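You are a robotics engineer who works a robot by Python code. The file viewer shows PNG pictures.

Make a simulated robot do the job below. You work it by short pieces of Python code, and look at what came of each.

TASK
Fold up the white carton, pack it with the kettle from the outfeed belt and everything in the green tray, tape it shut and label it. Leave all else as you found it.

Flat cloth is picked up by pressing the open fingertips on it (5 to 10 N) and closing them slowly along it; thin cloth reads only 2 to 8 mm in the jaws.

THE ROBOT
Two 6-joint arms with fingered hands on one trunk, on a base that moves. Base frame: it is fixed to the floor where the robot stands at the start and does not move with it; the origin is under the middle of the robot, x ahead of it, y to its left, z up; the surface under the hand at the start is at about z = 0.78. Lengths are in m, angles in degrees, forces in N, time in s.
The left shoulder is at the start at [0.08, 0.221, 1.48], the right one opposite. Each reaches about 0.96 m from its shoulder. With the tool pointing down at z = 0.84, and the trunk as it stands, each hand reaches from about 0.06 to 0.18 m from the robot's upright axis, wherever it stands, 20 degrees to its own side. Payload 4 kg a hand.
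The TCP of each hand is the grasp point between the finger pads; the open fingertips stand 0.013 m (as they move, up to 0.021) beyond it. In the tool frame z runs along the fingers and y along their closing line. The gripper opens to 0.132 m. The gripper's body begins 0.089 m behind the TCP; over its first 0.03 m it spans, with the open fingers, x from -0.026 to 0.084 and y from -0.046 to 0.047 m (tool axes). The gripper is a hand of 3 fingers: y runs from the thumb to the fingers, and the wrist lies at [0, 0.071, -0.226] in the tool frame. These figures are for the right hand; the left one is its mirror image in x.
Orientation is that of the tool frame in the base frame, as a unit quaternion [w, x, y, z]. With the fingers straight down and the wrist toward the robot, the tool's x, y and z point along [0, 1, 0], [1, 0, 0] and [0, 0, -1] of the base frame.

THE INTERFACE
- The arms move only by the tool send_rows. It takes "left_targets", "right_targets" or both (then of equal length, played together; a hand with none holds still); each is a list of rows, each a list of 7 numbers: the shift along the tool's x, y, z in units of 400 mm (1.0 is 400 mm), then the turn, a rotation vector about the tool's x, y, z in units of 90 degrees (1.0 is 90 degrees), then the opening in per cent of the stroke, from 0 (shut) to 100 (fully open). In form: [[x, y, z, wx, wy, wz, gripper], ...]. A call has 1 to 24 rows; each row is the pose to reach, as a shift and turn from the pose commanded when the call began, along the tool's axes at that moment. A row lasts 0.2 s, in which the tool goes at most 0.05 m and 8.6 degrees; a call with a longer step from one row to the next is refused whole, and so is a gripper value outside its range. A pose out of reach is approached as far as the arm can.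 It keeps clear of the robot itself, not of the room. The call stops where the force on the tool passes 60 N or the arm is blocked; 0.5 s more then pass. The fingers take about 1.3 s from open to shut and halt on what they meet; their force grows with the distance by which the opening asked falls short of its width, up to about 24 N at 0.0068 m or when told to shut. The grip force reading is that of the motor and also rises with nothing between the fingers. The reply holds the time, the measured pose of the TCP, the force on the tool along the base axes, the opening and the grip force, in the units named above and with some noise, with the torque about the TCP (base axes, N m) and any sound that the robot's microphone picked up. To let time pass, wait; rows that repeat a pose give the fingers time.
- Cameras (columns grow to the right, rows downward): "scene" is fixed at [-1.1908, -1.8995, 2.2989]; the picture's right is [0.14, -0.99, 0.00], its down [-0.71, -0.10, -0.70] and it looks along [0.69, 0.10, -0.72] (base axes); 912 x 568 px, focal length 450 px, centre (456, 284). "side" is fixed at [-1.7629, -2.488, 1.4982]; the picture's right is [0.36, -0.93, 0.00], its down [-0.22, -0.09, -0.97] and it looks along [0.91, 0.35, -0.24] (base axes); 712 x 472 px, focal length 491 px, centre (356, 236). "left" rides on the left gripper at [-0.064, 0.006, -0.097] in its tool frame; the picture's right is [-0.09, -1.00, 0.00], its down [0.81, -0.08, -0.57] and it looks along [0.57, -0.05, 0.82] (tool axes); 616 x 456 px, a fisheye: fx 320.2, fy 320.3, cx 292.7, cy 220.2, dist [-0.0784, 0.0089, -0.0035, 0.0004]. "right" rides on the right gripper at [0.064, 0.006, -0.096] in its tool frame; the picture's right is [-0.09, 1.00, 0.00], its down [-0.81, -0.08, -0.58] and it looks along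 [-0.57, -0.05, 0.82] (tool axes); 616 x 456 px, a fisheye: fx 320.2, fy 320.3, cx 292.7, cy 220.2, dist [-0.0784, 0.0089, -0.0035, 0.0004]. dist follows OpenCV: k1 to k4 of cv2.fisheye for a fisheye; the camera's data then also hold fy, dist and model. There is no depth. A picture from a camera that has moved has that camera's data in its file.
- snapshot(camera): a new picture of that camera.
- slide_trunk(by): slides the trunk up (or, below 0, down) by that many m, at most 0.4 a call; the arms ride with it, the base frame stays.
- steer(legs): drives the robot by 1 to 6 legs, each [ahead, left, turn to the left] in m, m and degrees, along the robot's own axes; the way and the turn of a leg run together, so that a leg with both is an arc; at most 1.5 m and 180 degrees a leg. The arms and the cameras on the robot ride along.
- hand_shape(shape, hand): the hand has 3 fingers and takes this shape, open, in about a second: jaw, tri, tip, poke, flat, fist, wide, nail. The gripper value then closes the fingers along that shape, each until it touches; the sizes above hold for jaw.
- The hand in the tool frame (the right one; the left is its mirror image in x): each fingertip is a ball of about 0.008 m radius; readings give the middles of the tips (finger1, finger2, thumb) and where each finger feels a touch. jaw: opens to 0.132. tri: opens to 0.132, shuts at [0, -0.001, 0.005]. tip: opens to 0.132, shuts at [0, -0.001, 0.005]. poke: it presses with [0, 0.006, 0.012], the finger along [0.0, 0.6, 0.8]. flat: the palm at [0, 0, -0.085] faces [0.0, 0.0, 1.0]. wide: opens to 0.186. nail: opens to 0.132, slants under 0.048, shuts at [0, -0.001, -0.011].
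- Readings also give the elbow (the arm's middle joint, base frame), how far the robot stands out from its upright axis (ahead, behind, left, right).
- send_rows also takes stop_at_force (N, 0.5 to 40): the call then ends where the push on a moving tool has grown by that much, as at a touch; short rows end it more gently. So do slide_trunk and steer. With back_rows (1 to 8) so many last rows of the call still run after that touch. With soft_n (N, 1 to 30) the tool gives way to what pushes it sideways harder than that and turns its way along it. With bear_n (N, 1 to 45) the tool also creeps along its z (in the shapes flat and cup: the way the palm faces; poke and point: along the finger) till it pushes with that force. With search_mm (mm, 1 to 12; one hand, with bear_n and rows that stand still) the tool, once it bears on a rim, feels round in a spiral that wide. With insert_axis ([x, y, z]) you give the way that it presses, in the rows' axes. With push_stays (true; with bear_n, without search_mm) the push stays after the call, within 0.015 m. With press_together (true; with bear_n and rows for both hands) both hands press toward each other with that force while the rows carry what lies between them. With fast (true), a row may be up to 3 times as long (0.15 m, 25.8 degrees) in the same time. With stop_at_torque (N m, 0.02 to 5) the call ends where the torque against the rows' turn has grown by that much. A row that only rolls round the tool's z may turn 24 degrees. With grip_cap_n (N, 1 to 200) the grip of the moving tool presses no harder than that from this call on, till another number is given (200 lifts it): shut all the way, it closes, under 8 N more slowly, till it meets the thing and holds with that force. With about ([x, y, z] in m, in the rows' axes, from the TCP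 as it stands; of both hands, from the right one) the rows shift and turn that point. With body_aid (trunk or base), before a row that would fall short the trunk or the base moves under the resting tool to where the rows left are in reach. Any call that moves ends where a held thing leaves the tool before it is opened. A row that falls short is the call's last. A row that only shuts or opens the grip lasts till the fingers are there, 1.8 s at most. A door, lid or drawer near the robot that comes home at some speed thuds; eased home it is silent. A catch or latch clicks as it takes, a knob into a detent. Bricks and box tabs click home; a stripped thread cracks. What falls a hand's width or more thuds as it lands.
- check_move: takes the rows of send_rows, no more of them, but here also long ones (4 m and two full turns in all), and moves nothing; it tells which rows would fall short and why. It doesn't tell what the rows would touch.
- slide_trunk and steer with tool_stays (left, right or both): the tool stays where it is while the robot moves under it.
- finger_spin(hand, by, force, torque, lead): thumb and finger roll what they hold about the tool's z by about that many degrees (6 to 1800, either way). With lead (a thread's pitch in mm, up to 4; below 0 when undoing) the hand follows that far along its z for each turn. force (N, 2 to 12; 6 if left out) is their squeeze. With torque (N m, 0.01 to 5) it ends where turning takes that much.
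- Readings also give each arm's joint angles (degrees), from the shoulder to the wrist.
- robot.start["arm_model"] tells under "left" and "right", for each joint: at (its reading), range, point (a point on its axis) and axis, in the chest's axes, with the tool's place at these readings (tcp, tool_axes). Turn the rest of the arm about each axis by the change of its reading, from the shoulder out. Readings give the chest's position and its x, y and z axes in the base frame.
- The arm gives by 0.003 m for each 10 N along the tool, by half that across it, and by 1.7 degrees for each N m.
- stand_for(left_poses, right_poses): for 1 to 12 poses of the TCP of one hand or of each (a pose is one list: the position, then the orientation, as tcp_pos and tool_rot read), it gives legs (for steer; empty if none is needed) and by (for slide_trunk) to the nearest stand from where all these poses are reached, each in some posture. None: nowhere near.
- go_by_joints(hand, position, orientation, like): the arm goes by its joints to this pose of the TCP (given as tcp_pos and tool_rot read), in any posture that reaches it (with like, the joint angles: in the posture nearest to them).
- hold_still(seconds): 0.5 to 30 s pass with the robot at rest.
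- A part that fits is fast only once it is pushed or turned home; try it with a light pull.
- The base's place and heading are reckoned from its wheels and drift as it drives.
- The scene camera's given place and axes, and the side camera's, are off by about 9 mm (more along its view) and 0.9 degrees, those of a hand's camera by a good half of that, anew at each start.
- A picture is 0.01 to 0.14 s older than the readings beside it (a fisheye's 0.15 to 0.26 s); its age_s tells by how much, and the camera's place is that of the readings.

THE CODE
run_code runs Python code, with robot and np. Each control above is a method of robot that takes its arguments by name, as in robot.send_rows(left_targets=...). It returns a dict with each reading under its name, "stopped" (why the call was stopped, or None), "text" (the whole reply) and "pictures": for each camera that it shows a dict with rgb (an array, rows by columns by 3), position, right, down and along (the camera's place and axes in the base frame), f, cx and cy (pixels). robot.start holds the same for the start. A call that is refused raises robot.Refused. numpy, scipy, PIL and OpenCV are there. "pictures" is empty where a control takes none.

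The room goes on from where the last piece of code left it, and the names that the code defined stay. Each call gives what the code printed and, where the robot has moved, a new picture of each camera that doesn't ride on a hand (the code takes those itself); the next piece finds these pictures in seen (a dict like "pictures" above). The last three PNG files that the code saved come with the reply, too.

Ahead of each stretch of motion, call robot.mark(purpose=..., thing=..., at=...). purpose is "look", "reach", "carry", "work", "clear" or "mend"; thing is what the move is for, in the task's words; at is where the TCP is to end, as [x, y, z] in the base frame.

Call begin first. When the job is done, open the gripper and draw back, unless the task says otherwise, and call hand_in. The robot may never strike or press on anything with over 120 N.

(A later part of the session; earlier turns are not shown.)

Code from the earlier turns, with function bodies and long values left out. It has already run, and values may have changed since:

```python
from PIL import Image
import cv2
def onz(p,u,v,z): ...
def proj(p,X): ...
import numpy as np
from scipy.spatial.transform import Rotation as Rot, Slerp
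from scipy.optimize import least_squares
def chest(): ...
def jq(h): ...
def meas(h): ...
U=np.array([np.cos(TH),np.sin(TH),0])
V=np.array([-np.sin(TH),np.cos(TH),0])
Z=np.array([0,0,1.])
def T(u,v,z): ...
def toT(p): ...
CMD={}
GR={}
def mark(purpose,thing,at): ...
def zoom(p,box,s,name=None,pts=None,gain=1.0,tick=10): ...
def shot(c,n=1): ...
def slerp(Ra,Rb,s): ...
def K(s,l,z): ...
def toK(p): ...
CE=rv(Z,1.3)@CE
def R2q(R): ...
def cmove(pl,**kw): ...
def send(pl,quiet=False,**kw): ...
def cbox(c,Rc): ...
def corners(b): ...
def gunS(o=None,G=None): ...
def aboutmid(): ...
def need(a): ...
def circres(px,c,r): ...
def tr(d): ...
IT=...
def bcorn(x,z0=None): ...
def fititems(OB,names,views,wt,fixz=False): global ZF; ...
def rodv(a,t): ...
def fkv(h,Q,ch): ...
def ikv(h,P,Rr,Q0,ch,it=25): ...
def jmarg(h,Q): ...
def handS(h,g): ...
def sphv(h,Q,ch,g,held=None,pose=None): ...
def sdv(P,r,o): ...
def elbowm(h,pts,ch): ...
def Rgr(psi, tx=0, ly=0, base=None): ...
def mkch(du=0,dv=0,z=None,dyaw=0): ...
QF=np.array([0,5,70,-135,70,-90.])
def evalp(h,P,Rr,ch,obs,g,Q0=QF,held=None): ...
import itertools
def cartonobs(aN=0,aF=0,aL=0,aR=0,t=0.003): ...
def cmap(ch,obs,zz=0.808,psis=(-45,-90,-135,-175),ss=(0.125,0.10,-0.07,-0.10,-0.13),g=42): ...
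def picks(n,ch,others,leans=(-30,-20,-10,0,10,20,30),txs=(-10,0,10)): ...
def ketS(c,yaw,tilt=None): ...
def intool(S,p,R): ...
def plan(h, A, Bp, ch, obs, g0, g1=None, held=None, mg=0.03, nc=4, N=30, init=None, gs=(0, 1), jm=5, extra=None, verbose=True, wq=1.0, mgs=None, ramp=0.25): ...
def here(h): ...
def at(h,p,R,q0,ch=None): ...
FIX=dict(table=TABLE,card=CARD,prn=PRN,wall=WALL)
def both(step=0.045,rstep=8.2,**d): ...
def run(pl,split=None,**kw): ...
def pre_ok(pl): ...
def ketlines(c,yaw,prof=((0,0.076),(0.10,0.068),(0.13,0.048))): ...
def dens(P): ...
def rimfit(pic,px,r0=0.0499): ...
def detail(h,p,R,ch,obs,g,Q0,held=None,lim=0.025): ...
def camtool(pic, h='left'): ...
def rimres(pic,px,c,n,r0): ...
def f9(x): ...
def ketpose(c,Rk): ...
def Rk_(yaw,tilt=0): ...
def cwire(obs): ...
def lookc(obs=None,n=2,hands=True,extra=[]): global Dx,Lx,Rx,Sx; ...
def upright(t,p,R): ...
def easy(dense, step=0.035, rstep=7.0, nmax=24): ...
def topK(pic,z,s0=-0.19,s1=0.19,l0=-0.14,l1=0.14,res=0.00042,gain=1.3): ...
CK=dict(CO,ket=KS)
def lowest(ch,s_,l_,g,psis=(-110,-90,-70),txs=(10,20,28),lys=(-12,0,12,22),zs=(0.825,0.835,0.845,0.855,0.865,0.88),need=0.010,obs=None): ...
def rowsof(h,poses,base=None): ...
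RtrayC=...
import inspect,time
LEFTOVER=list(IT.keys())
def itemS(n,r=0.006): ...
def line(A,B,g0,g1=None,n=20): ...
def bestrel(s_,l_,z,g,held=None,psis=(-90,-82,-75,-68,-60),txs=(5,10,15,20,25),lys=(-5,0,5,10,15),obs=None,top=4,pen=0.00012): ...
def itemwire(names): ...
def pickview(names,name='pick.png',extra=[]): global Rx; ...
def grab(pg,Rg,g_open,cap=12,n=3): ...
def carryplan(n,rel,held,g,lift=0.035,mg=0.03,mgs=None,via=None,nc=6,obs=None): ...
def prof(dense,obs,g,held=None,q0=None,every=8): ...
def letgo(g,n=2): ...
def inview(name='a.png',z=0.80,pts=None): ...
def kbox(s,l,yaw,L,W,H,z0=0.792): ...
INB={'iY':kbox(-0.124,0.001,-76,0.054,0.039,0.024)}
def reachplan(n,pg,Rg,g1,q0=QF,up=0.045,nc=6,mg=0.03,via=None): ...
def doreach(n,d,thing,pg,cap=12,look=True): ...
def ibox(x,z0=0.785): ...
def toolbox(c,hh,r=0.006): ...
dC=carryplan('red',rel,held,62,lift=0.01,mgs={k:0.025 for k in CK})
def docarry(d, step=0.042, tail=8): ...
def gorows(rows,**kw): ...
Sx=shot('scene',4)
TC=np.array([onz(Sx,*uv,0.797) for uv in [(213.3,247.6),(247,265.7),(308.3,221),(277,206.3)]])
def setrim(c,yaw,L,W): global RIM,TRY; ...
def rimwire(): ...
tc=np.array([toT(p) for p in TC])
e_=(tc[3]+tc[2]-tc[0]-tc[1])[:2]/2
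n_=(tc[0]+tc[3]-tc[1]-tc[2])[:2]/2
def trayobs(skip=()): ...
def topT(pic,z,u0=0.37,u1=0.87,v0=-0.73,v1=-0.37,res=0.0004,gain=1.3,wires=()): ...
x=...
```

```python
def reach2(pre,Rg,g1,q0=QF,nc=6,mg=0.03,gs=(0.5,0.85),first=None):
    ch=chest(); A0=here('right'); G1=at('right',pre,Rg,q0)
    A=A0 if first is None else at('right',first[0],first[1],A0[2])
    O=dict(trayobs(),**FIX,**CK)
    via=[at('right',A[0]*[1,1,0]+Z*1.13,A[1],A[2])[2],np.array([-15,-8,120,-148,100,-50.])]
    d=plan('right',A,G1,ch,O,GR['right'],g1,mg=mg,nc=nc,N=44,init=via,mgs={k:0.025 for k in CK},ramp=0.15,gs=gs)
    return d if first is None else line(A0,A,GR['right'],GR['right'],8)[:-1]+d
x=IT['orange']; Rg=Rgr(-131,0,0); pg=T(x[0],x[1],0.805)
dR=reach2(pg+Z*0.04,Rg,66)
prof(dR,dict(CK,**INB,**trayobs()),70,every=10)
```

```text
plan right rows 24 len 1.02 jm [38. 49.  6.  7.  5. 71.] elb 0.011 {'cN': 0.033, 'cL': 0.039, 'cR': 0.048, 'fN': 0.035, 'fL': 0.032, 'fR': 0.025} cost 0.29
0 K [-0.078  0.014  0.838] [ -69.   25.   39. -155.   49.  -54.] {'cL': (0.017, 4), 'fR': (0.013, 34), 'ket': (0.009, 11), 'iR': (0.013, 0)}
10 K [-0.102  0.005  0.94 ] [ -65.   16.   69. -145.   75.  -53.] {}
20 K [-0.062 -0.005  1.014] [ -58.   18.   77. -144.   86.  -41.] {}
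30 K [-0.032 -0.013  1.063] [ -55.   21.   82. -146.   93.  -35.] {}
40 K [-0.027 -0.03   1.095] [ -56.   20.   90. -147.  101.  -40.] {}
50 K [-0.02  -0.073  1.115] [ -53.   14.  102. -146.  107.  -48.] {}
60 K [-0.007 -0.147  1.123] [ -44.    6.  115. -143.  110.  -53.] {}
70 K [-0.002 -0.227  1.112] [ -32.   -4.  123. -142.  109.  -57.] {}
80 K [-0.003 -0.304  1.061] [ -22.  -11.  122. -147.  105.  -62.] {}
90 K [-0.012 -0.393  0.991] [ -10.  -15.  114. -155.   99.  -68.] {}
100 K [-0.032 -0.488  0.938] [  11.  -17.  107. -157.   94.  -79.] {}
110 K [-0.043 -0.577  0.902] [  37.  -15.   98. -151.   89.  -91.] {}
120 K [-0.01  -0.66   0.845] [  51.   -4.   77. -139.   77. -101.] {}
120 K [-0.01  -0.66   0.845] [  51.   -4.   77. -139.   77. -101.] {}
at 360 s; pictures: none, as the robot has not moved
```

```python
def minclr(dense,obs,held=None,gfix=None):
    P=np.array([d[0] for d in dense]); Rr=np.array([d[1] for d in dense]); G=np.array([d[2] if gfix is None else gfix for d in dense]); q=np.array(jq('right'),float); Q=[]
    for p,R in zip(P,Rr): q=ikv('right',p[None],R[None],q,chest(),it=8)[0][0]; Q.append(q)
    S,r,_=sphv('right',np.array(Q),chest(),G,held,(P,Rr)); out={}
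    for k,o in obs.items():
        d=sdv(S,r,o).min(1)
        if d.min()<0.02: out[k]=(round(float(d.min()),3),int(d.argmin()))
    return out
def dense_of(rows):
    out=[]; a=(CMD['right'][0],CMD['right'][1],GR['right'])
    for b in rows: out+=line(a,b,a[2],b[2],5)[1:]; a=b
    return out
def flow(d,step=0.043,s0=0.3,s1=0.35,d0=0.12,d1=0.08):
    L=np.r_[0,np.cumsum([np.linalg.norm(b[0]-a[0]) for a,b in zip(d[:-1],d[1:])])]
    c=[max(np.linalg.norm(b[0]-a[0])/(step*min(1,s1+(L[-1]-l)/d1,s0+l/d0)),np.degrees(Rot.from_matrix(a[1].T@b[1]).magnitude())/8.0,1e-6) for a,b,l in zip(d[:-1],d[1:],(L[1:]+L[:-1])/2)]
    C=np.r_[0,np.cumsum(c)]; n=int(np.ceil(C[-1])); out=[]
    for x in np.linspace(0,C[-1],n+1)[1:]:
        i=min(np.searchsorted(C,x,side='right')-1,len(c)-1); f=(x-C[i])/c[i]; a,b=d[i],d[i+1]
        out.append((a[0]+(b[0]-a[0])*f,slerp(a[1],b[1],f),a[2]+(b[2]-a[2])*f))
    return out
# leave by the way the hand came in
k=88; out_=[(p,R,72) for p,R,_ in dC[::-1][:len(dC)-k]]
A=at('right',out_[-1][0],out_[-1][1],[-55,8,112,-152,98,-22]); G1=at('right',pg+Z*0.04,Rg,QF)
d2=plan('right',A,G1,chest(),dict(trayobs(),**FIX,**CK),72,66,mg=0.03,nc=4,N=36,init=[[-15,-8,120,-148,100,-50.]],mgs={k:0.025 for k in CK},ramp=0.15)
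rows=flow(out_[:-1]+d2); print(len(rows),minclr(dense_of(rows),dict(CK,**INB,**trayobs())))
rows0=flow(dR); print(len(rows0),minclr(dense_of(rows0),dict(CK,**INB,**trayobs())))
print([np.round(toK(p),3).tolist() for p,_,_ in rows])
```

```text
plan right rows 16 len 0.7 jm [52. 43. 15. 11. 16. 71.] elb 0.004 {'lid': 0.03, 'fR': 0.025} cost 0.11
27 {'cL': (0.018, 0), 'fR': (0.013, 0), 'ket': (0.01, 0), 'iR': (0.014, 0)}
27 {'cL': (0.017, 0), 'fR': (0.013, 0), 'ket': (0.01, 0), 'iR': (0.015, 0)}
[[-0.087, 0.012, 0.85], [-0.096, 0.009, 0.869], [-0.103, 0.005, 0.898], [-0.105, 0.002, 0.938], [-0.101, 0.0, 0.979], [-0.093, -0.003, 1.02], [-0.082, -0.011, 1.06], [-0.073, -0.028, 1.097], [-0.065, -0.056, 1.126], [-0.053, -0.093, 1.137], [-0.039, -0.132, 1.133], [-0.026, -0.17, 1.123], [-0.015, -0.208, 1.109], [-0.004, -0.244, 1.092], [0.004, -0.278, 1.069], [0.011, -0.309, 1.042], [0.016, -0.338, 1.012], [0.019, -0.368, 0.984], [0.018, -0.401, 0.958], [0.014, -0.437, 0.937], [0.006, -0.476, 0.924], [-0.005, -0.515, 0.916], [-0.018, -0.555, 0.91], [-0.029, -0.594, 0.901], [-0.03, -0.63, 0.882], [-0.019, -0.651, 0.86], [-0.01, -0.66, 0.845]]
at 360 s; pictures: none, as the robot has not moved
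```

```python
mark('reach','orange care cloth box in the green tray',pg)
r=gorows(rows)
time.sleep(0.3)
Rx=shot('right',2); RpO=Rx; zoom(Rx,(0,0,616,456),2.6,'a.png',pts=itemwire(LEFTOVER)+rimwire(),tick=20)
```

```text
t 367.2 stopped: None
  right T [ 0.6135 -0.6092  0.8441] F(T) [-0.1 -0.4 -0.7] tq [ 0.02  0.01 -0.03] w 0.0868 gf 0.1 q [  51.   -4.   78. -139.   77. -101.] err [ 1.  -1.4 -0.9] 0.3
   | right joints allow a turn about the tool's z of: [60.0, -70.0]
at 367 s; pictures: scene, side, a.png
```

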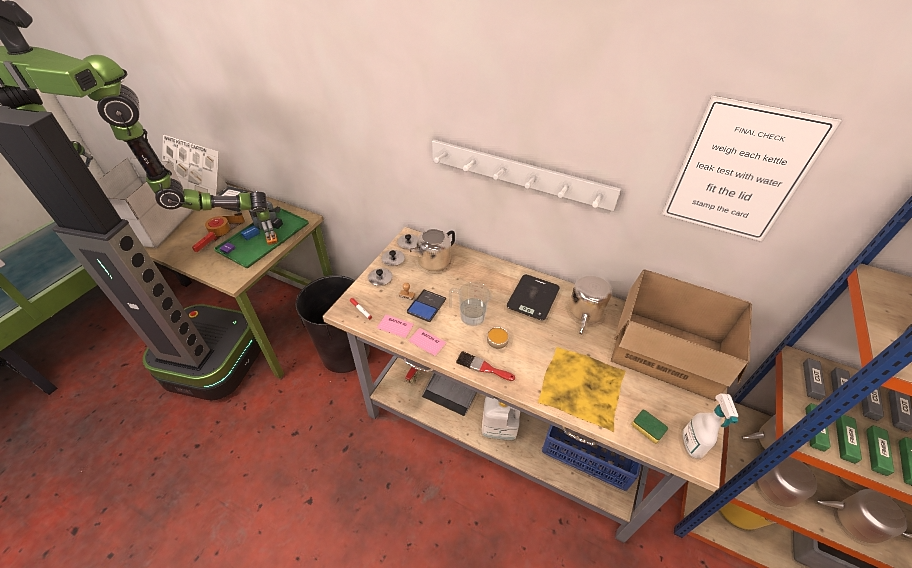

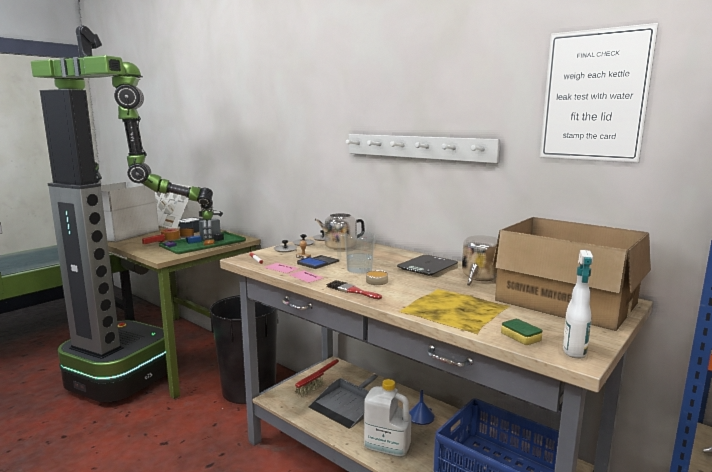

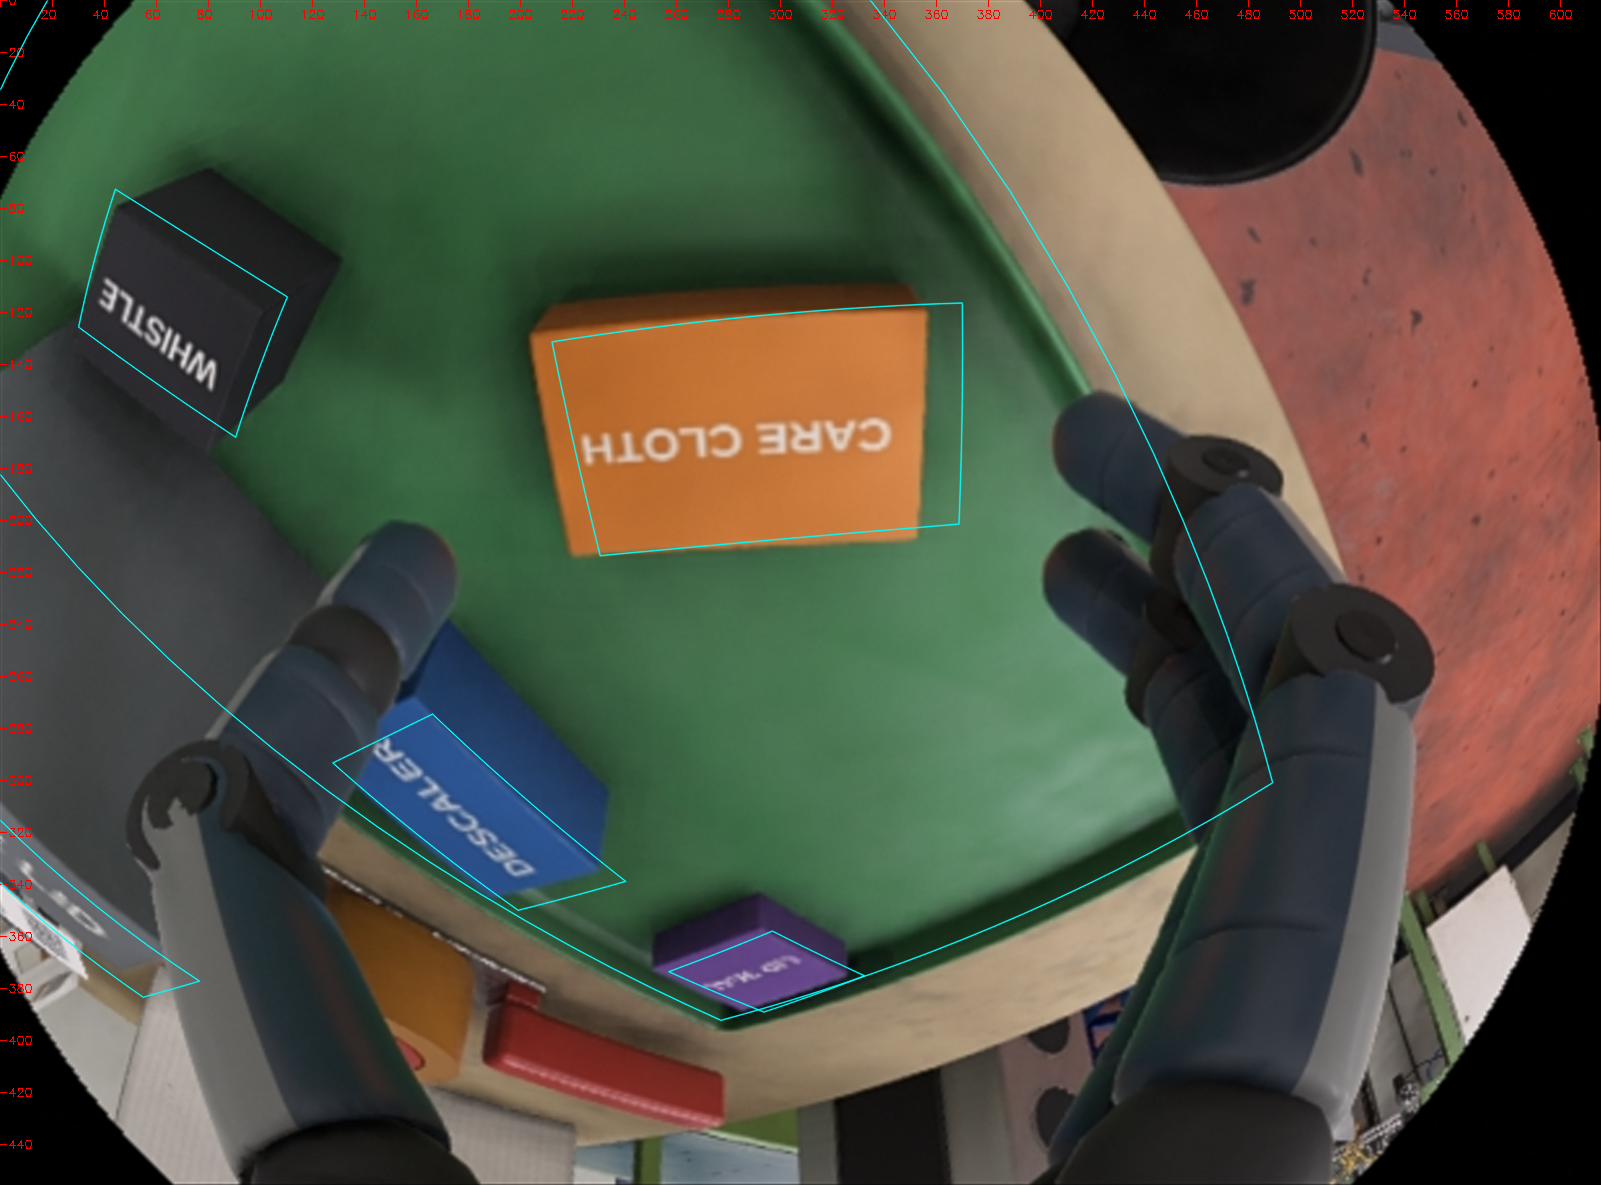

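```python
def fitone(n,views,fix=None,wd=1/0.002):
    # views: list of (pic, top pts, bottom pts); floor 0.785
    x0=np.array(IT[n],float)
    def res(x):
        top,bot=bcorn(x,0.785); out=[]
        for pic,tp,bt in views:
            for C,pts in ((top,tp),(bot,bt)):
                pr=proj(pic,C)
                for q in pts:
                    d=pr-np.array(q); out+=list(d[np.argmin((d**2).sum(1))])
        out+=list((x[3:6]-x0[3:6])*wd*np.array([1,1,0.5])); return np.array(out)
    s=least_squares(res,x0,x_scale=[.01,.01,10,.01,.01,.01]); IT[n]=[float(v) for v in s.x]; print(n,np.round(s.x,4),'rms',np.sqrt((s.fun**2).mean()).round(2))
fitone('orange',[(RpO,[(204,128.5),(356.5,119),(352.5,207),(220,213.5)],[(212,117),(350,110)])])
fitone('black',[(RpO,[(45,80),(101,119),(80,173),(29,134)],[(80,64.5),(131.5,100),(109,147)])],wd=1/0.006)
fitone('blue',[(RpO,[(157.5,269),(230,335),(192,344.5)],[(172,240),(234,305)])])
fitone('purple',[(RpO,[(291,355),(252,371),(325,374)],[(291,343),(251,359),(325,362)])])
rimpx=[(314,0),(360,62),(400,120),(420,152)]; P=np.array([toT(onz(RpO,*uv,0.797)) for uv in rimpx]); print('right rim outer',P.round(4).tolist())
rimpx=[(278,396),(350,375),(420,344),(455,327)]; P=np.array([toT(onz(RpO,*uv,0.797)) for uv in rimpx]); print('near rim outer',P.round(4).tolist())
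rimpx=[(131,314),(200,361),(250,385)]; P=np.array([toT(onz(RpO,*uv,0.797)) for uv in rimpx]); print('left rim outer',P.round(4).tolist())
```

```text
orange [ 0.615  -0.6019 46.3843  0.0695  0.0474  0.0173] rms 0.49
black [ 0.7203 -0.555   3.5343  0.0438  0.034   0.0335] rms 0.44
blue [  0.6004  -0.4787 -18.0319   0.0738   0.0388   0.0285] rms 0.68
purple [ 0.4666 -0.4479 83.4668  0.0499  0.0524  0.0139] rms 0.51
right rim outer [[0.6609, -0.67, 0.797], [0.6259, -0.6635, 0.797], [0.5913, -0.659, 0.797], [0.57, -0.6565, 0.797]]
near rim outer [[0.4283, -0.389, 0.797], [0.4108, -0.4797, 0.797], [0.4019, -0.5585, 0.797], [0.3944, -0.5949, 0.797]]
left rim outer [[0.62, -0.4182, 0.797], [0.5381, -0.3999, 0.797], [0.4714, -0.3925, 0.797]]
at 367 s; pictures: none, as the robot has not moved
```

```python
setrim((0.6205,-0.5415),-8.4,0.414,0.243)
def errT(): return meas('right')[0]-CMD['right'][0]
x=IT['orange']; Rg=Rgr(x[2]-180,0,0); pg=T(x[0],x[1],0.8025)-Rg[:,0]*0.004-Rg[:,1]*0.002
print(detail('right',pg,Rg,chest(),dict(trayobs(),**FIX),63,jq('right')))
e=errT()*[1,1,0]
p0,R0=CMD['right']; pg_=pg-e
rows=[(p0+(pg_-p0)*[1,1,0.25],Rg,63),(p0+(pg_-p0)*[1,1,0.65],Rg,63),(p0+(pg_-p0)*[1,1,0.92],Rg,63),(pg_,Rg,63),(pg_,Rg,0)]
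r=send({'right':rows},grip_cap_n=12); print(r['right_fingertips'])
pickview(LEFTOVER)
```

```text
({'orange': (0.005, 7), 'r3': (0.005, 7), 'table': (0.01, 0)}, [50.0, -2.0, 67.0, -137.0, 68.0, -103.0], 0.0)
t 369.9 stopped: None
  right T [ 0.6127 -0.5966  0.8024] F(T) [-0.9 -0.6  0.6] tq [ 0.01 -0.04  0.  ] w 0.0641 gf 12.1 q [  50.   -2.   68. -137.   69. -103.] err [ 0.2 -0.3 -0.1] 0.6
   | right_touch: [[0.0122, 0.0345, 0.0047], [-0.0108, 0.0349, 0.0051], [-0.0003, -0.034, 0.0043]]
   | right joints allow a turn about the tool's z of: [60.0, -70.0]
[[0.0126, 0.0404, 0.0051], [-0.0121, 0.0405, 0.0051], [0.0009, -0.041, 0.0037]]
at 370 s; pictures: scene, side, pick.png
```

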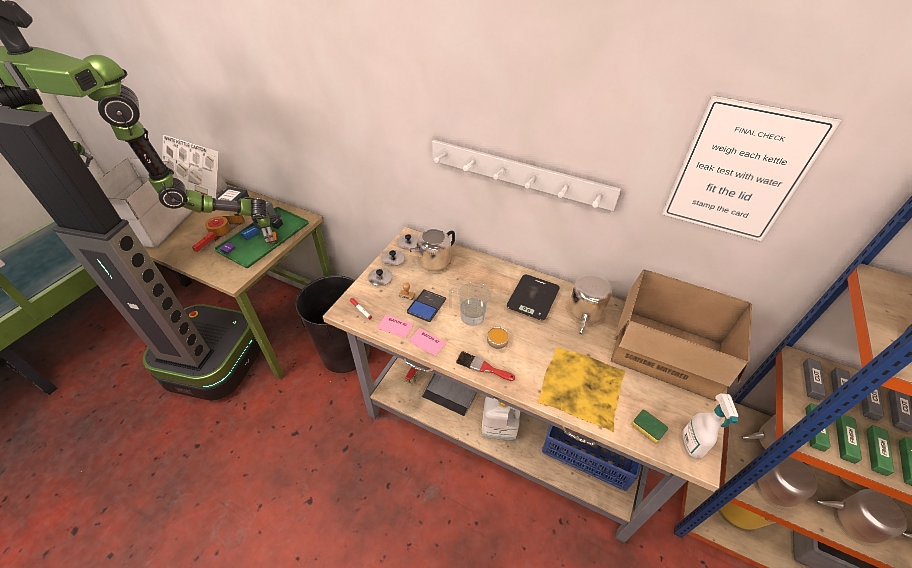

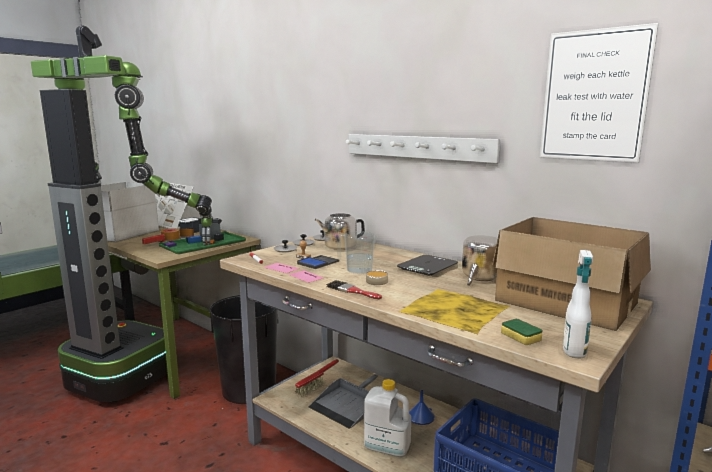

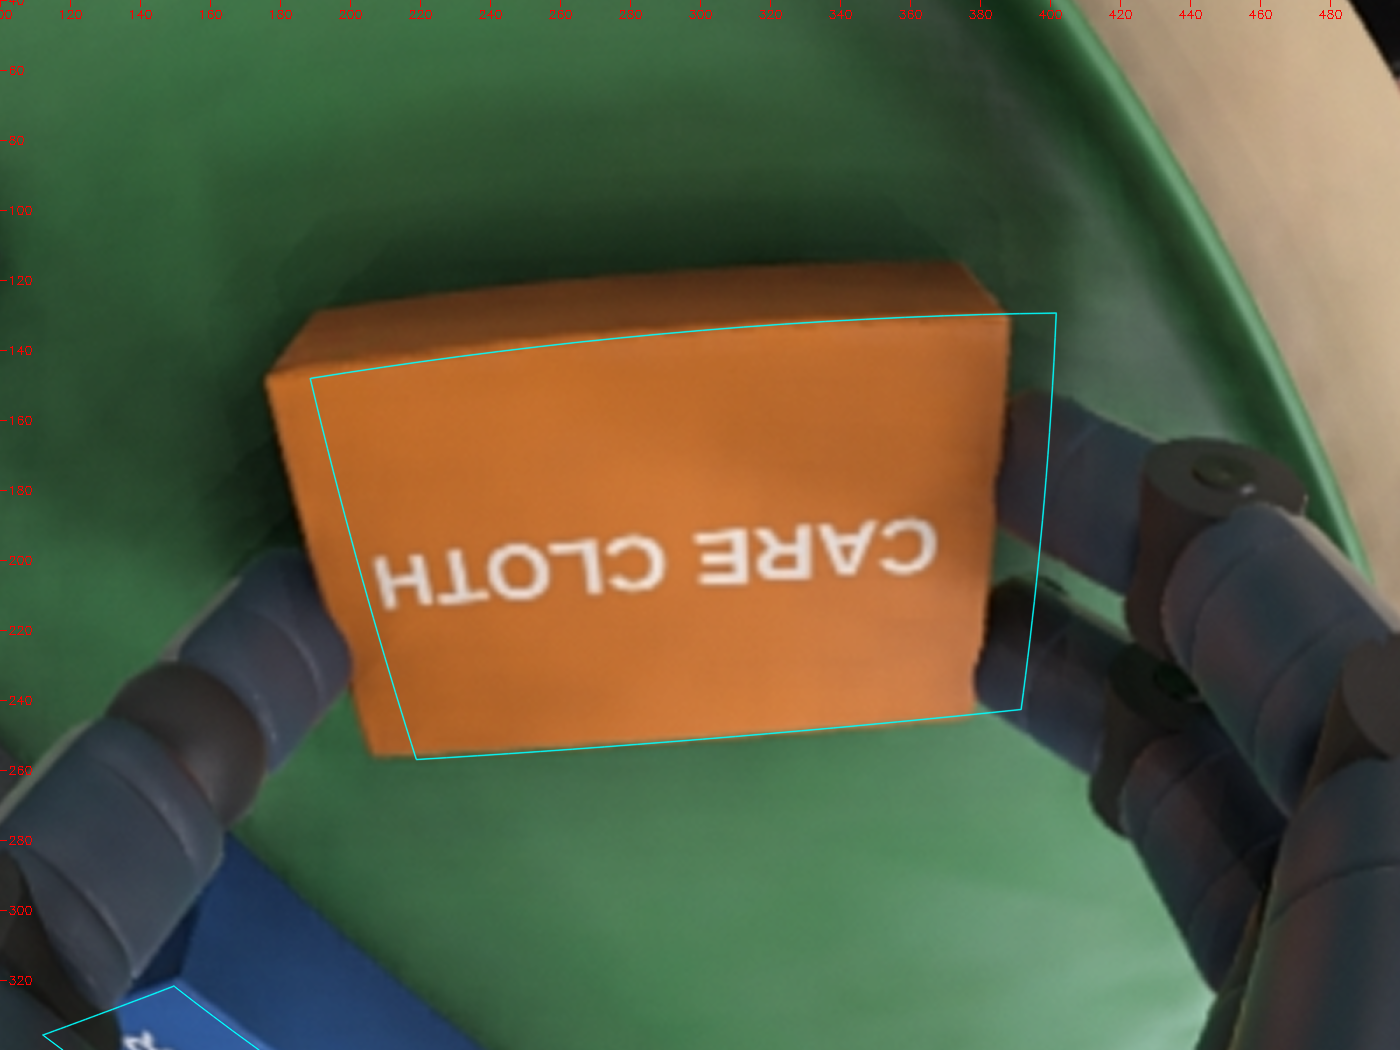

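```python
LEFTOVER.remove('orange')
held=toolbox([0.004,0.0,0.0087],[0.0237,0.035,0.0087])
for s_,l_,z in ((-0.127,0.002,0.848),(-0.127,0.002,0.853),(-0.122,0.002,0.85)):
    print(s_,z,bestrel(s_,l_,z,62,held=held,top=3,obs=dict(CK),txs=(0,5,10,15),lys=(0,5,10,15),pen=0.0004))
```

```text
-0.127 0.848 [((-75, 15, 10), 0.005, [-72.0, 21.0, 47.0, -154.0, 55.0, -45.0]), ((-82, 15, 15), 0.006, [-69.0, 22.0, 44.0, -150.0, 54.0, -40.0]), ((-82, 15, 10), 0.004, [-71.0, 20.0, 49.0, -155.0, 52.0, -37.0])]
-0.127 0.853 [((-82, 15, 10), 0.006, [-71.0, 19.0, 51.0, -156.0, 53.0, -37.0]), ((-82, 15, 15), 0.006, [-69.0, 22.0, 46.0, -151.0, 55.0, -39.0]), ((-75, 15, 10), 0.005, [-72.0, 20.0, 49.0, -154.0, 56.0, -44.0])]
-0.122 0.85 [((-75, 15, 10), 0.009, [-71.0, 21.0, 47.0, -154.0, 55.0, -45.0]), ((-75, 15, 15), 0.009, [-69.0, 24.0, 41.0, -149.0, 56.0, -47.0]), ((-68, 15, 10), 0.007, [-71.0, 22.0, 46.0, -152.0, 57.0, -52.0])]
at 370 s; pictures: none, as the robot has not moved
```

```python
def carry2(n,rel,held,g,lift=0.03,obs=None,nc=6,mgc=0.025):
    via=[np.array([-15,-8,120,-148,100,-50.]),np.array([-55,8,112,-152,98,-22.]),np.array([-67,13,87,-157,83,-34.])]
    ch=chest(); A=here('right'); A1=at('right',A[0]+Z*lift,A[1],A[2])
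    O=dict(trayobs([n]),**FIX,**(obs or CK))
    d=plan('right',A1,rel,ch,O,g,g,held=held,mg=0.03,nc=nc,N=44,init=via,mgs={k:mgc for k in CK},ramp=0.15)
    return line(A,A1,0,0,8)[:-1]+[(p,R,0) for p,R,_ in d]
rel=at('right',K(-0.123,0.002,0.856),Rgr(-78,15,11,CE),[-70,27,36,-148,54,-48])
dC=carry2('orange',rel,held,53)
rows=docarry(dC); mc=minclr(dense_of(rows),dict(CK,**INB,**trayobs()),held,53); print(len(rows),mc)
if all(v[0]>0.001 for k,v in mc.items() if k[0] not in 'r'):
    mark('carry','orange care cloth box into the carton',rel[0])
    r=gorows(rows); time.sleep(0.3)
    Rx=shot('right',2); inview(z=0.82)
```

```text
plan right rows 23 len 1.0 jm [36. 54. 16.  8.  6. 73.] elb 0.024 {'lid': 0.035, 'cN': 0.039, 'cL': 0.026, 'fL': 0.027, 'fR': 0.024, 'ket': 0.035} cost 0.17
27 {'cN': (0.01, 134), 'fR': (0.01, 134), 'iY': (0.005, 134), 'iR': (0.009, 134), 'r3': (0.012, 0)}
t 377.8 stopped: None
  right T [0.3491 0.0082 0.8551] F(T) [ 0.1 -1.2 -0.1] tq [ 0.01 -0.02  0.  ] w 0.064 gf 12.0 q [ -71.   19.   51. -154.   56.  -41.] err [ 1.5 -1.  -0.9] 0.3
   | right_touch: [[0.0125, 0.0346, 0.0051], [-0.0112, 0.0339, 0.005], [0.0005, -0.0351, 0.0043]]
   | right joints allow a turn about the tool's z of: [10.0, -40.0]
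at 378 s; pictures: scene, side, a.png
```

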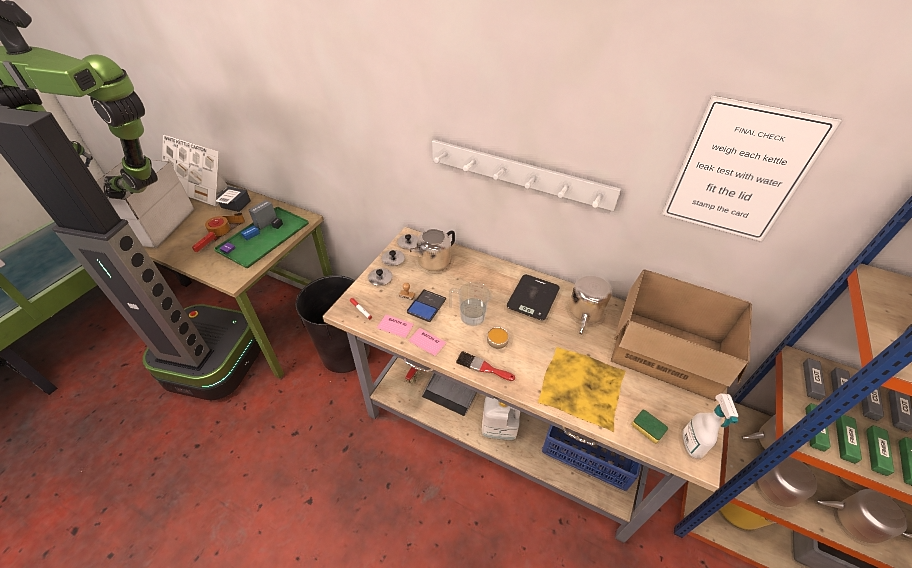

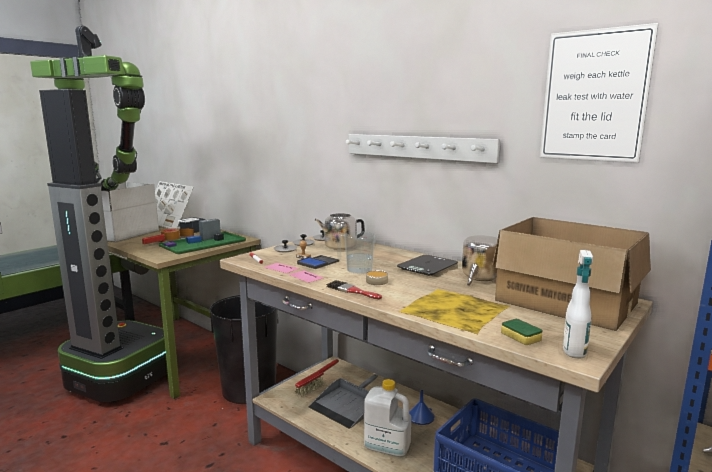

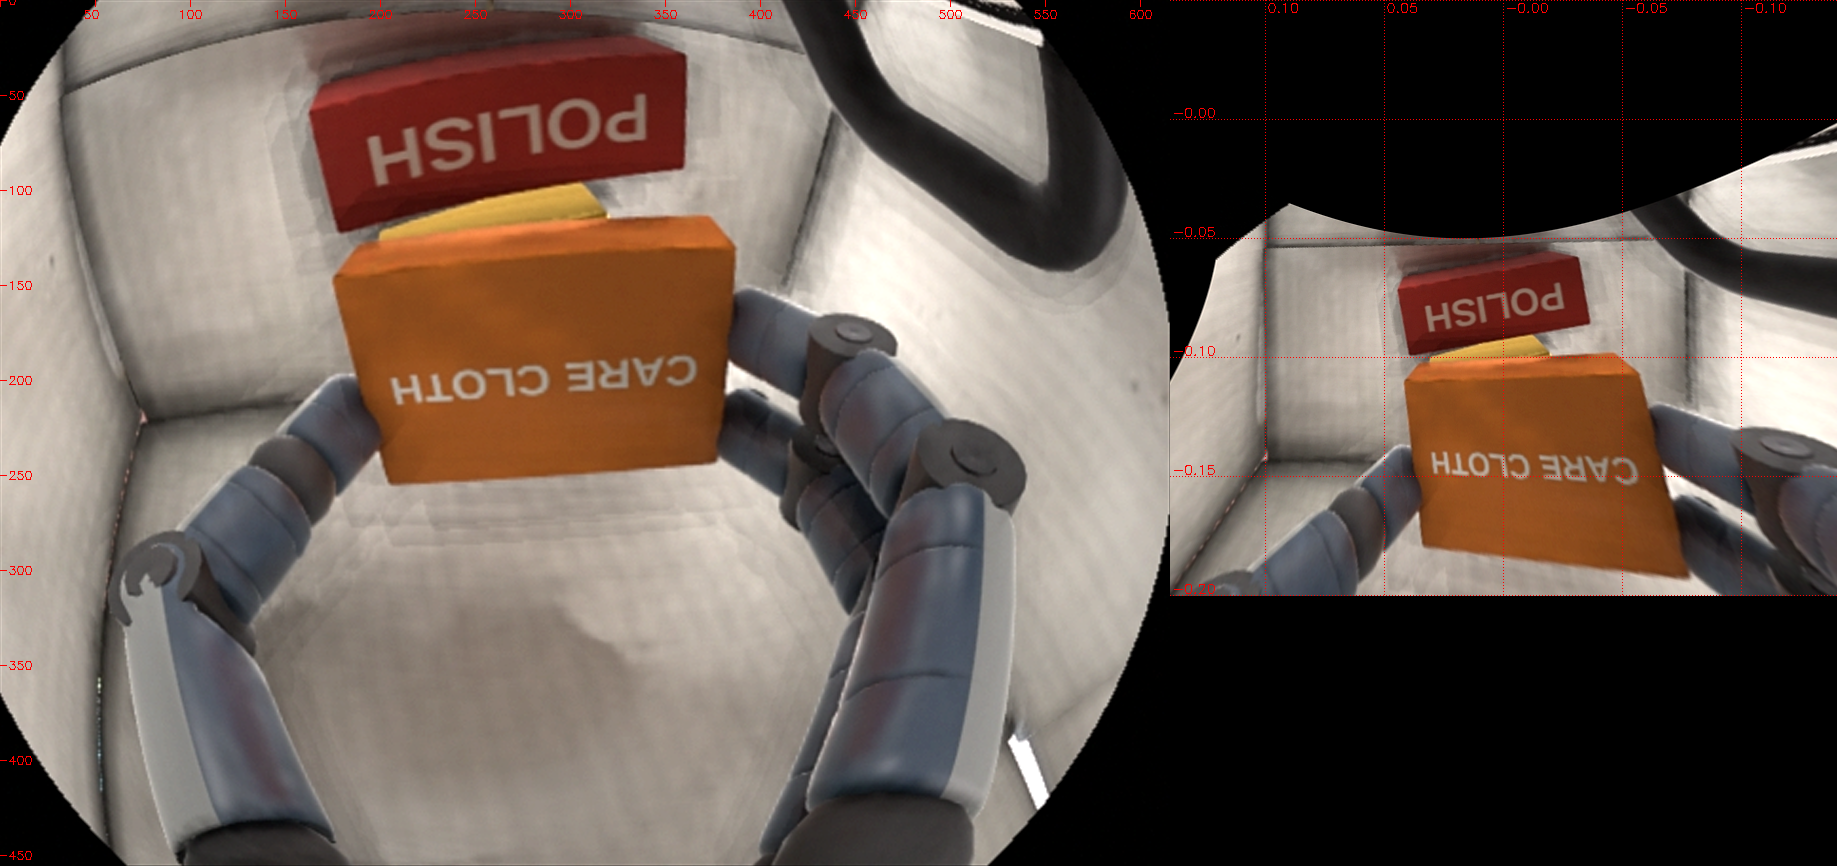

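```python
r=letgo(62,1); time.sleep(0.3)
Rx=shot('right',2); inview(z=0.835)
x=IT['purple']
for psi in (x[2]-180,x[2]-270):
    w=x[3] if abs(((psi-x[2])+90)%180-90)<45 else x[4]
    C=list(itertools.product((-10,-5,0,5,10),(0,5,10,15,20,25))); Rr=np.array([Rgr(psi,a,b) for a,b in C])
    P=np.tile(T(x[0],x[1],0.80),(len(C),1)); Q,err=ikv('right',P,Rr,QF,chest()); _,_,pts,_=fkv('right',Q,chest())
    print(round(psi),[(c,round(float(e),3),int(m)) for c,e,m in zip(C,elbowm('right',pts,chest()),jmarg('right',Q).min(1)) if m>0])
```

```text
t 379.0 stopped: None
  right T [0.3491 0.0084 0.8553] F(T) [ 0.2 -0.1 -0.1] tq [ 0.   -0.01 -0.02] w 0.081 gf 0.2 q [ -71.   19.   51. -154.   56.  -41.] err [ 1.5 -0.8 -0.7] 0.3
   | left_mean force: [0.18, 0.09, -0.17]
   | right_mean force: [0.1, 0.04, 0.01]
   | right joints allow a turn about the tool's z of: [10.0, -40.0]
heard None
-97 [((-10, 0), -0.018, 23), ((-10, 5), -0.012, 22), ((-10, 10), -0.001, 20), ((-10, 15), 0.013, 18), ((-10, 20), 0.027, 16), ((-10, 25), 0.041, 15), ((-5, 0), -0.032, 23), ((-5, 5), -0.018, 22), ((-5, 10), -0.004, 21), ((-5, 15), 0.009, 20), ((-5, 20), 0.022, 20), ((-5, 25), 0.035, 18), ((0, 0), -0.029, 21), ((0, 5), -0.016, 20), ((0, 10), -0.004, 19), ((0, 15), 0.008, 18), ((0, 20), 0.02, 18), ((0, 25), 0.031, 17), ((5, 0), -0.02, 19), ((5, 5), -0.01, 18), ((5, 10), 0.0, 17), ((5, 15), 0.01, 16), ((5, 20), 0.02, 15), ((5, 25), 0.03, 15), ((10, 0), -0.007, 16), ((10, 5), 0.001, 15), ((10, 10), 0.008, 14), ((10, 15), 0.015, 13), ((10, 20), 0.023, 13), ((10, 25), 0.031, 13)]
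-187 [((-10, 0), 0.06, 29), ((-10, 5), -0.032, 28), ((-10, 10), -0.082, 29), ((-10, 15), -0.034, 31), ((-10, 20), -0.002, 33), ((-10, 25), 0.017, 28), ((-5, 5), -0.023, 25), ((-5, 10), -0.072, 30), ((-5, 15), -0.059, 32), ((-5, 20), -0.028, 34), ((-5, 25), -0.004, 36), ((0, 5), -0.017, 5), ((0, 10), -0.054, 31), ((0, 15), -0.072, 33), ((0, 20), -0.044, 35), ((0, 25), -0.02, 37), ((5, 10), -0.04, 17), ((5, 15), -0.06, 28), ((5, 20), -0.051, 33), ((5, 25), -0.03, 35), ((10, 10), -0.029, 8), ((10, 15), -0.045, 19), ((10, 20), -0.053, 25), ((10, 25), -0.034, 29)]
at 379 s; pictures: scene, side, a.png
```

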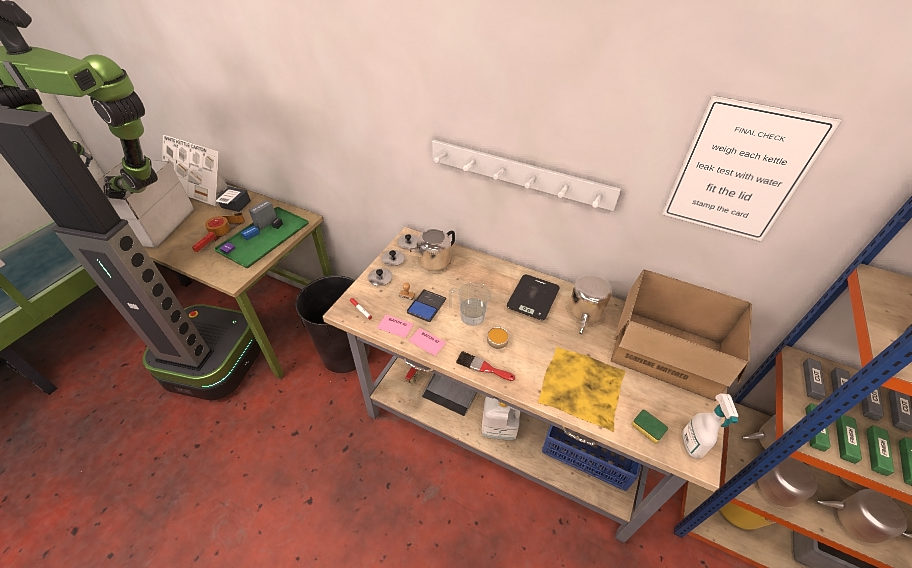

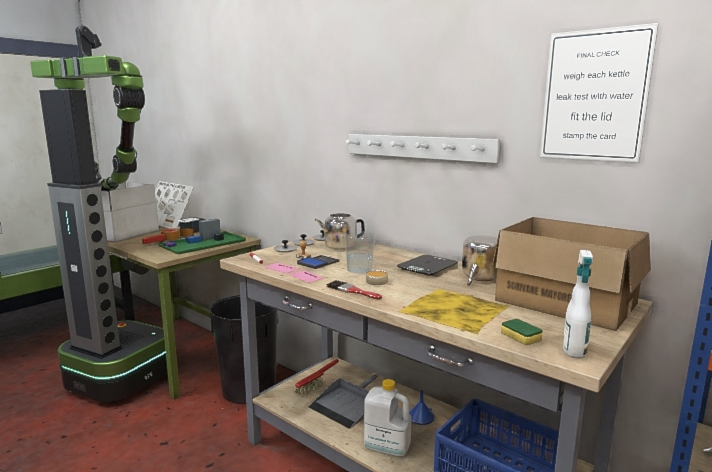

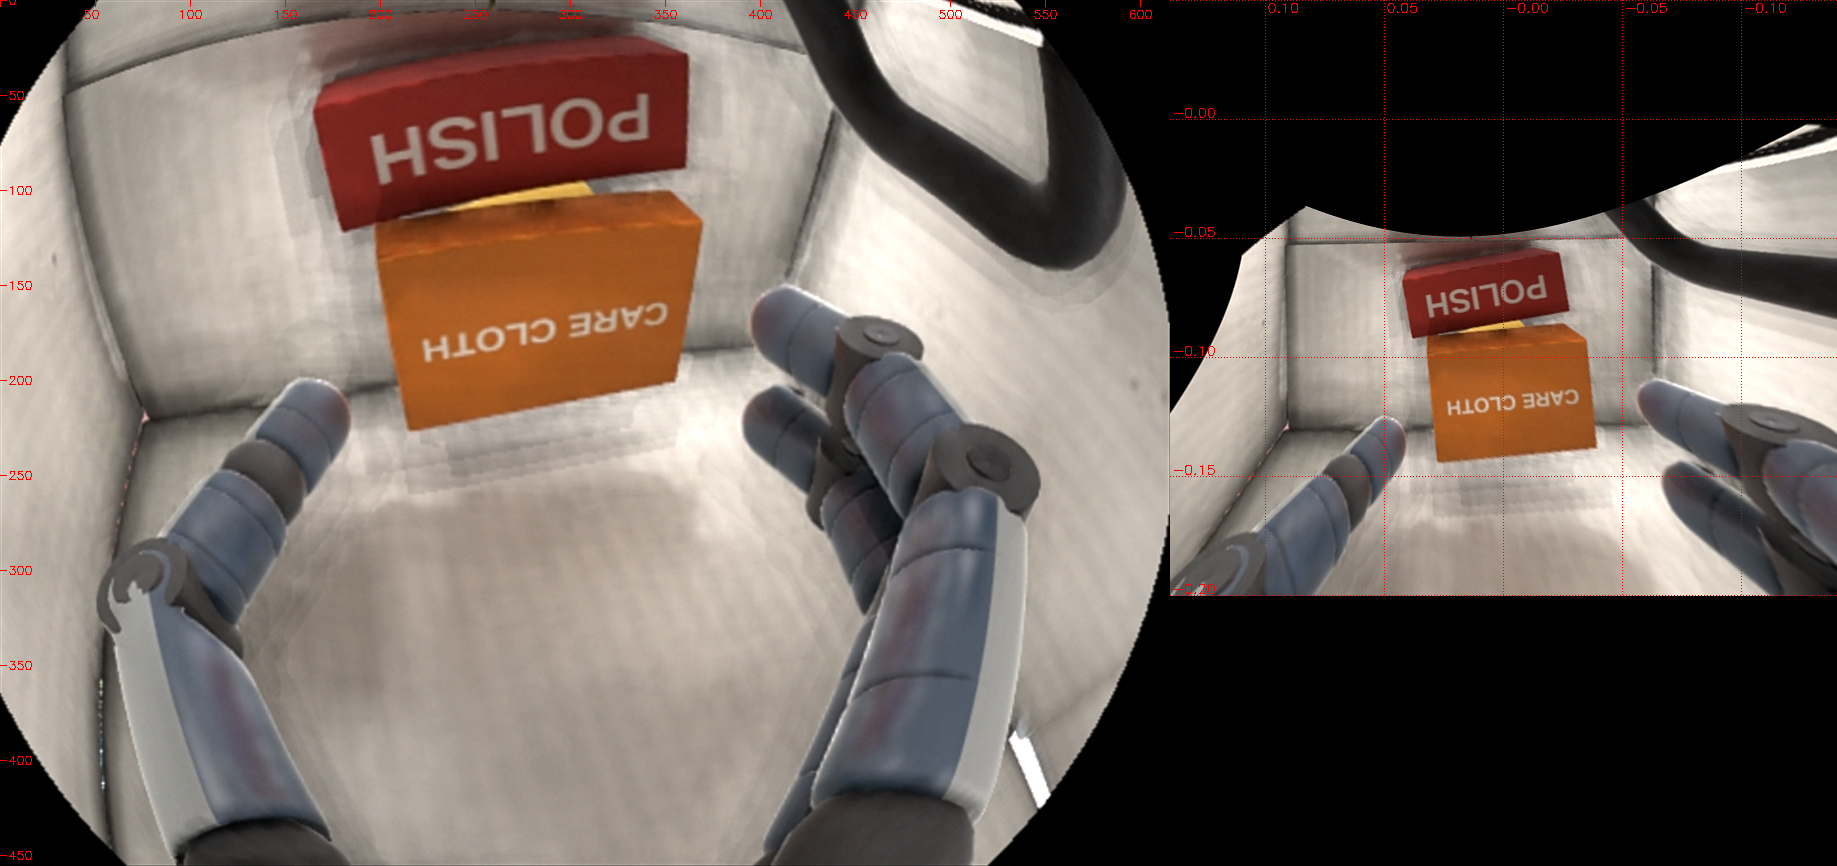

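```python
INB['iO']=kbox(-0.118,-0.003,-85,0.0695,0.047,0.017,z0=0.82)
k=88; out_=[(p,R,62) for p,R,_ in dC[::-1][:len(dC)-k]]
pre=[out_[i] for i in (10,20,30,len(out_)-1)]+[dC[i][:2]+(62,) for i in (75,62,50)]
for dpsi in (0,10):
  for tx,ly in ((0,0),(0,4),(0,8),(0,12),(4,4)):
    Rg=Rgr(x[2]-180+dpsi,tx,ly); pg=T(x[0],x[1],0.80)
    t=cmove({'right':pre+[(pg+Z*0.1,Rgr(x[2]-180+dpsi,0,15),55),(pg+Z*0.04,Rg,55),(pg,Rg,55)]}); print(dpsi,tx,ly,t.replace('\n',' | ')[:330])
```

```text
0 0 0 right hand would fall short: row 9 (row 9: the arm would meet the robot's body; short by 0.035 m and 9.0 degrees; another posture of the arm reaches the last pose; with body_aid the robot looks for a place from which the rows are in reach)
0 0 4 every row is in reach
0 0 8 every row is in reach
0 0 12 every row is in reach
0 4 4 right hand would fall short: row 9 (row 9: the arm would meet the robot's body; short by 0.025 m and 5.0 degrees; another posture of the arm reaches the last pose; with body_aid the robot looks for a place from which the rows are in reach)
10 0 0 right hand would fall short: row 9 (row 9: the arm would meet the robot's body; short by 0.014 m and 3.0 degrees; another posture of the arm reaches the last pose; with body_aid the robot looks for a place from which the rows are in reach)
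10 0 4 every row is in reach
10 0 8 every row is in reach
10 0 12 every row is in reach
10 4 4 right hand would fall short: row 9 (row 9: the arm would meet the robot's body; short by 0.004 m and 1.0 degrees; another posture of the arm reaches the last pose; with body_aid the robot looks for a place from which the rows are in reach)
at 379 s; pictures: scene, side
```

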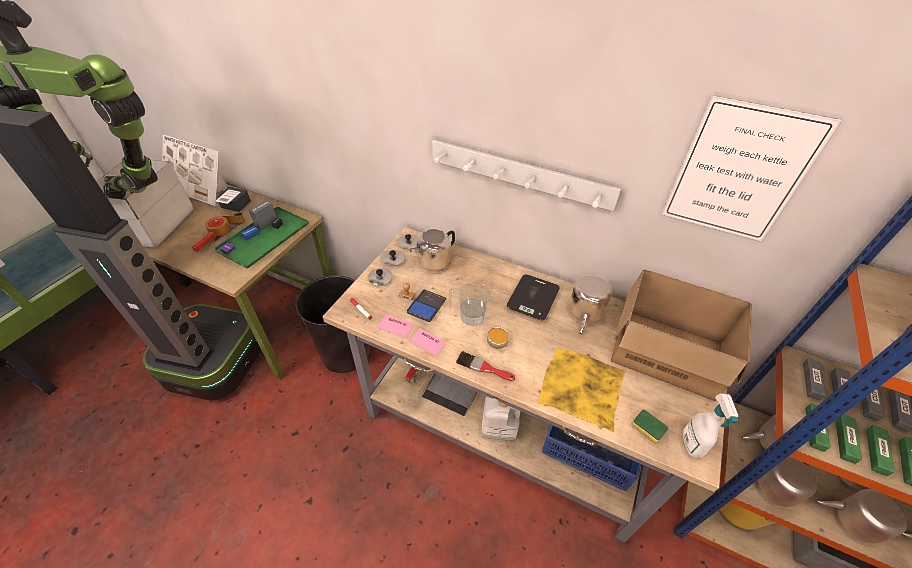

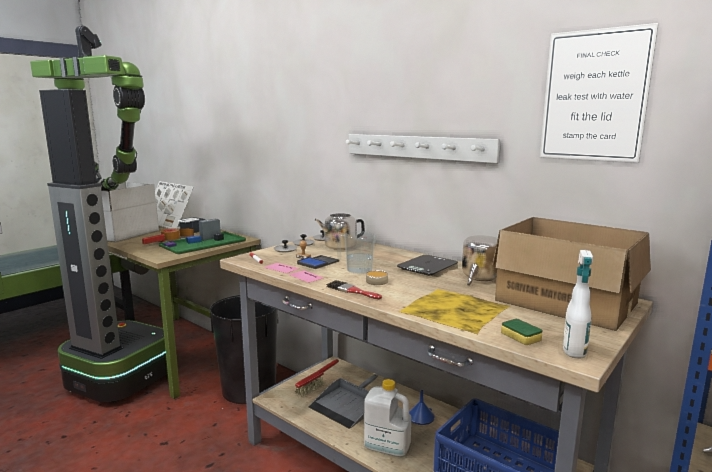

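```python
def leave(dC,g,G1,g1,k=88,init=None,nc=4,mg=0.03,mgs=None):
    out_=[(p,R,g) for p,R,_ in dC[::-1][:len(dC)-k]]
    A=at('right',out_[-1][0],out_[-1][1],[-55,8,112,-152,98,-22])
    d2=plan('right',A,G1,chest(),dict(trayobs(),**FIX,**CK),g,g1,mg=mg,nc=nc,N=36,init=init or [[-15,-8,120,-148,100,-50.]],mgs=dict({k:0.025 for k in CK},**(mgs or {})),ramp=0.2)
    return out_[:-1]+d2
pg=T(x[0],x[1],0.80); G1=at('right',pg+Z*0.035+U*0.002,Rgr(x[2]-180,0,11),QF)
dR=leave(dC,62,G1,52)
rows=flow(dR); print(len(rows),minclr(dense_of(rows),dict(CK,**INB,**trayobs())))
print([np.round(toT(p),3).tolist() for p,_,_ in rows[8:]])
print(pre_ok({'right':rows}))
```

```text
plan right rows 14 len 0.57 jm [50. 45. 13.  9. 16. 63.] elb -0.01 {'gun': 0.043, 'fR': 0.024} cost 0.44
22 {'fR': (0.011, 0), 'iO': (0.009, 0)}
[[0.447, -0.056, 1.126], [0.451, -0.098, 1.129], [0.454, -0.139, 1.122], [0.457, -0.179, 1.108], [0.463, -0.216, 1.087], [0.47, -0.247, 1.06], [0.477, -0.276, 1.03], [0.482, -0.302, 0.997], [0.486, -0.327, 0.963], [0.489, -0.352, 0.929], [0.489, -0.38, 0.897], [0.484, -0.41, 0.868], [0.476, -0.434, 0.846], [0.469, -0.448, 0.835]]
True
at 379 s; pictures: scene, side
```

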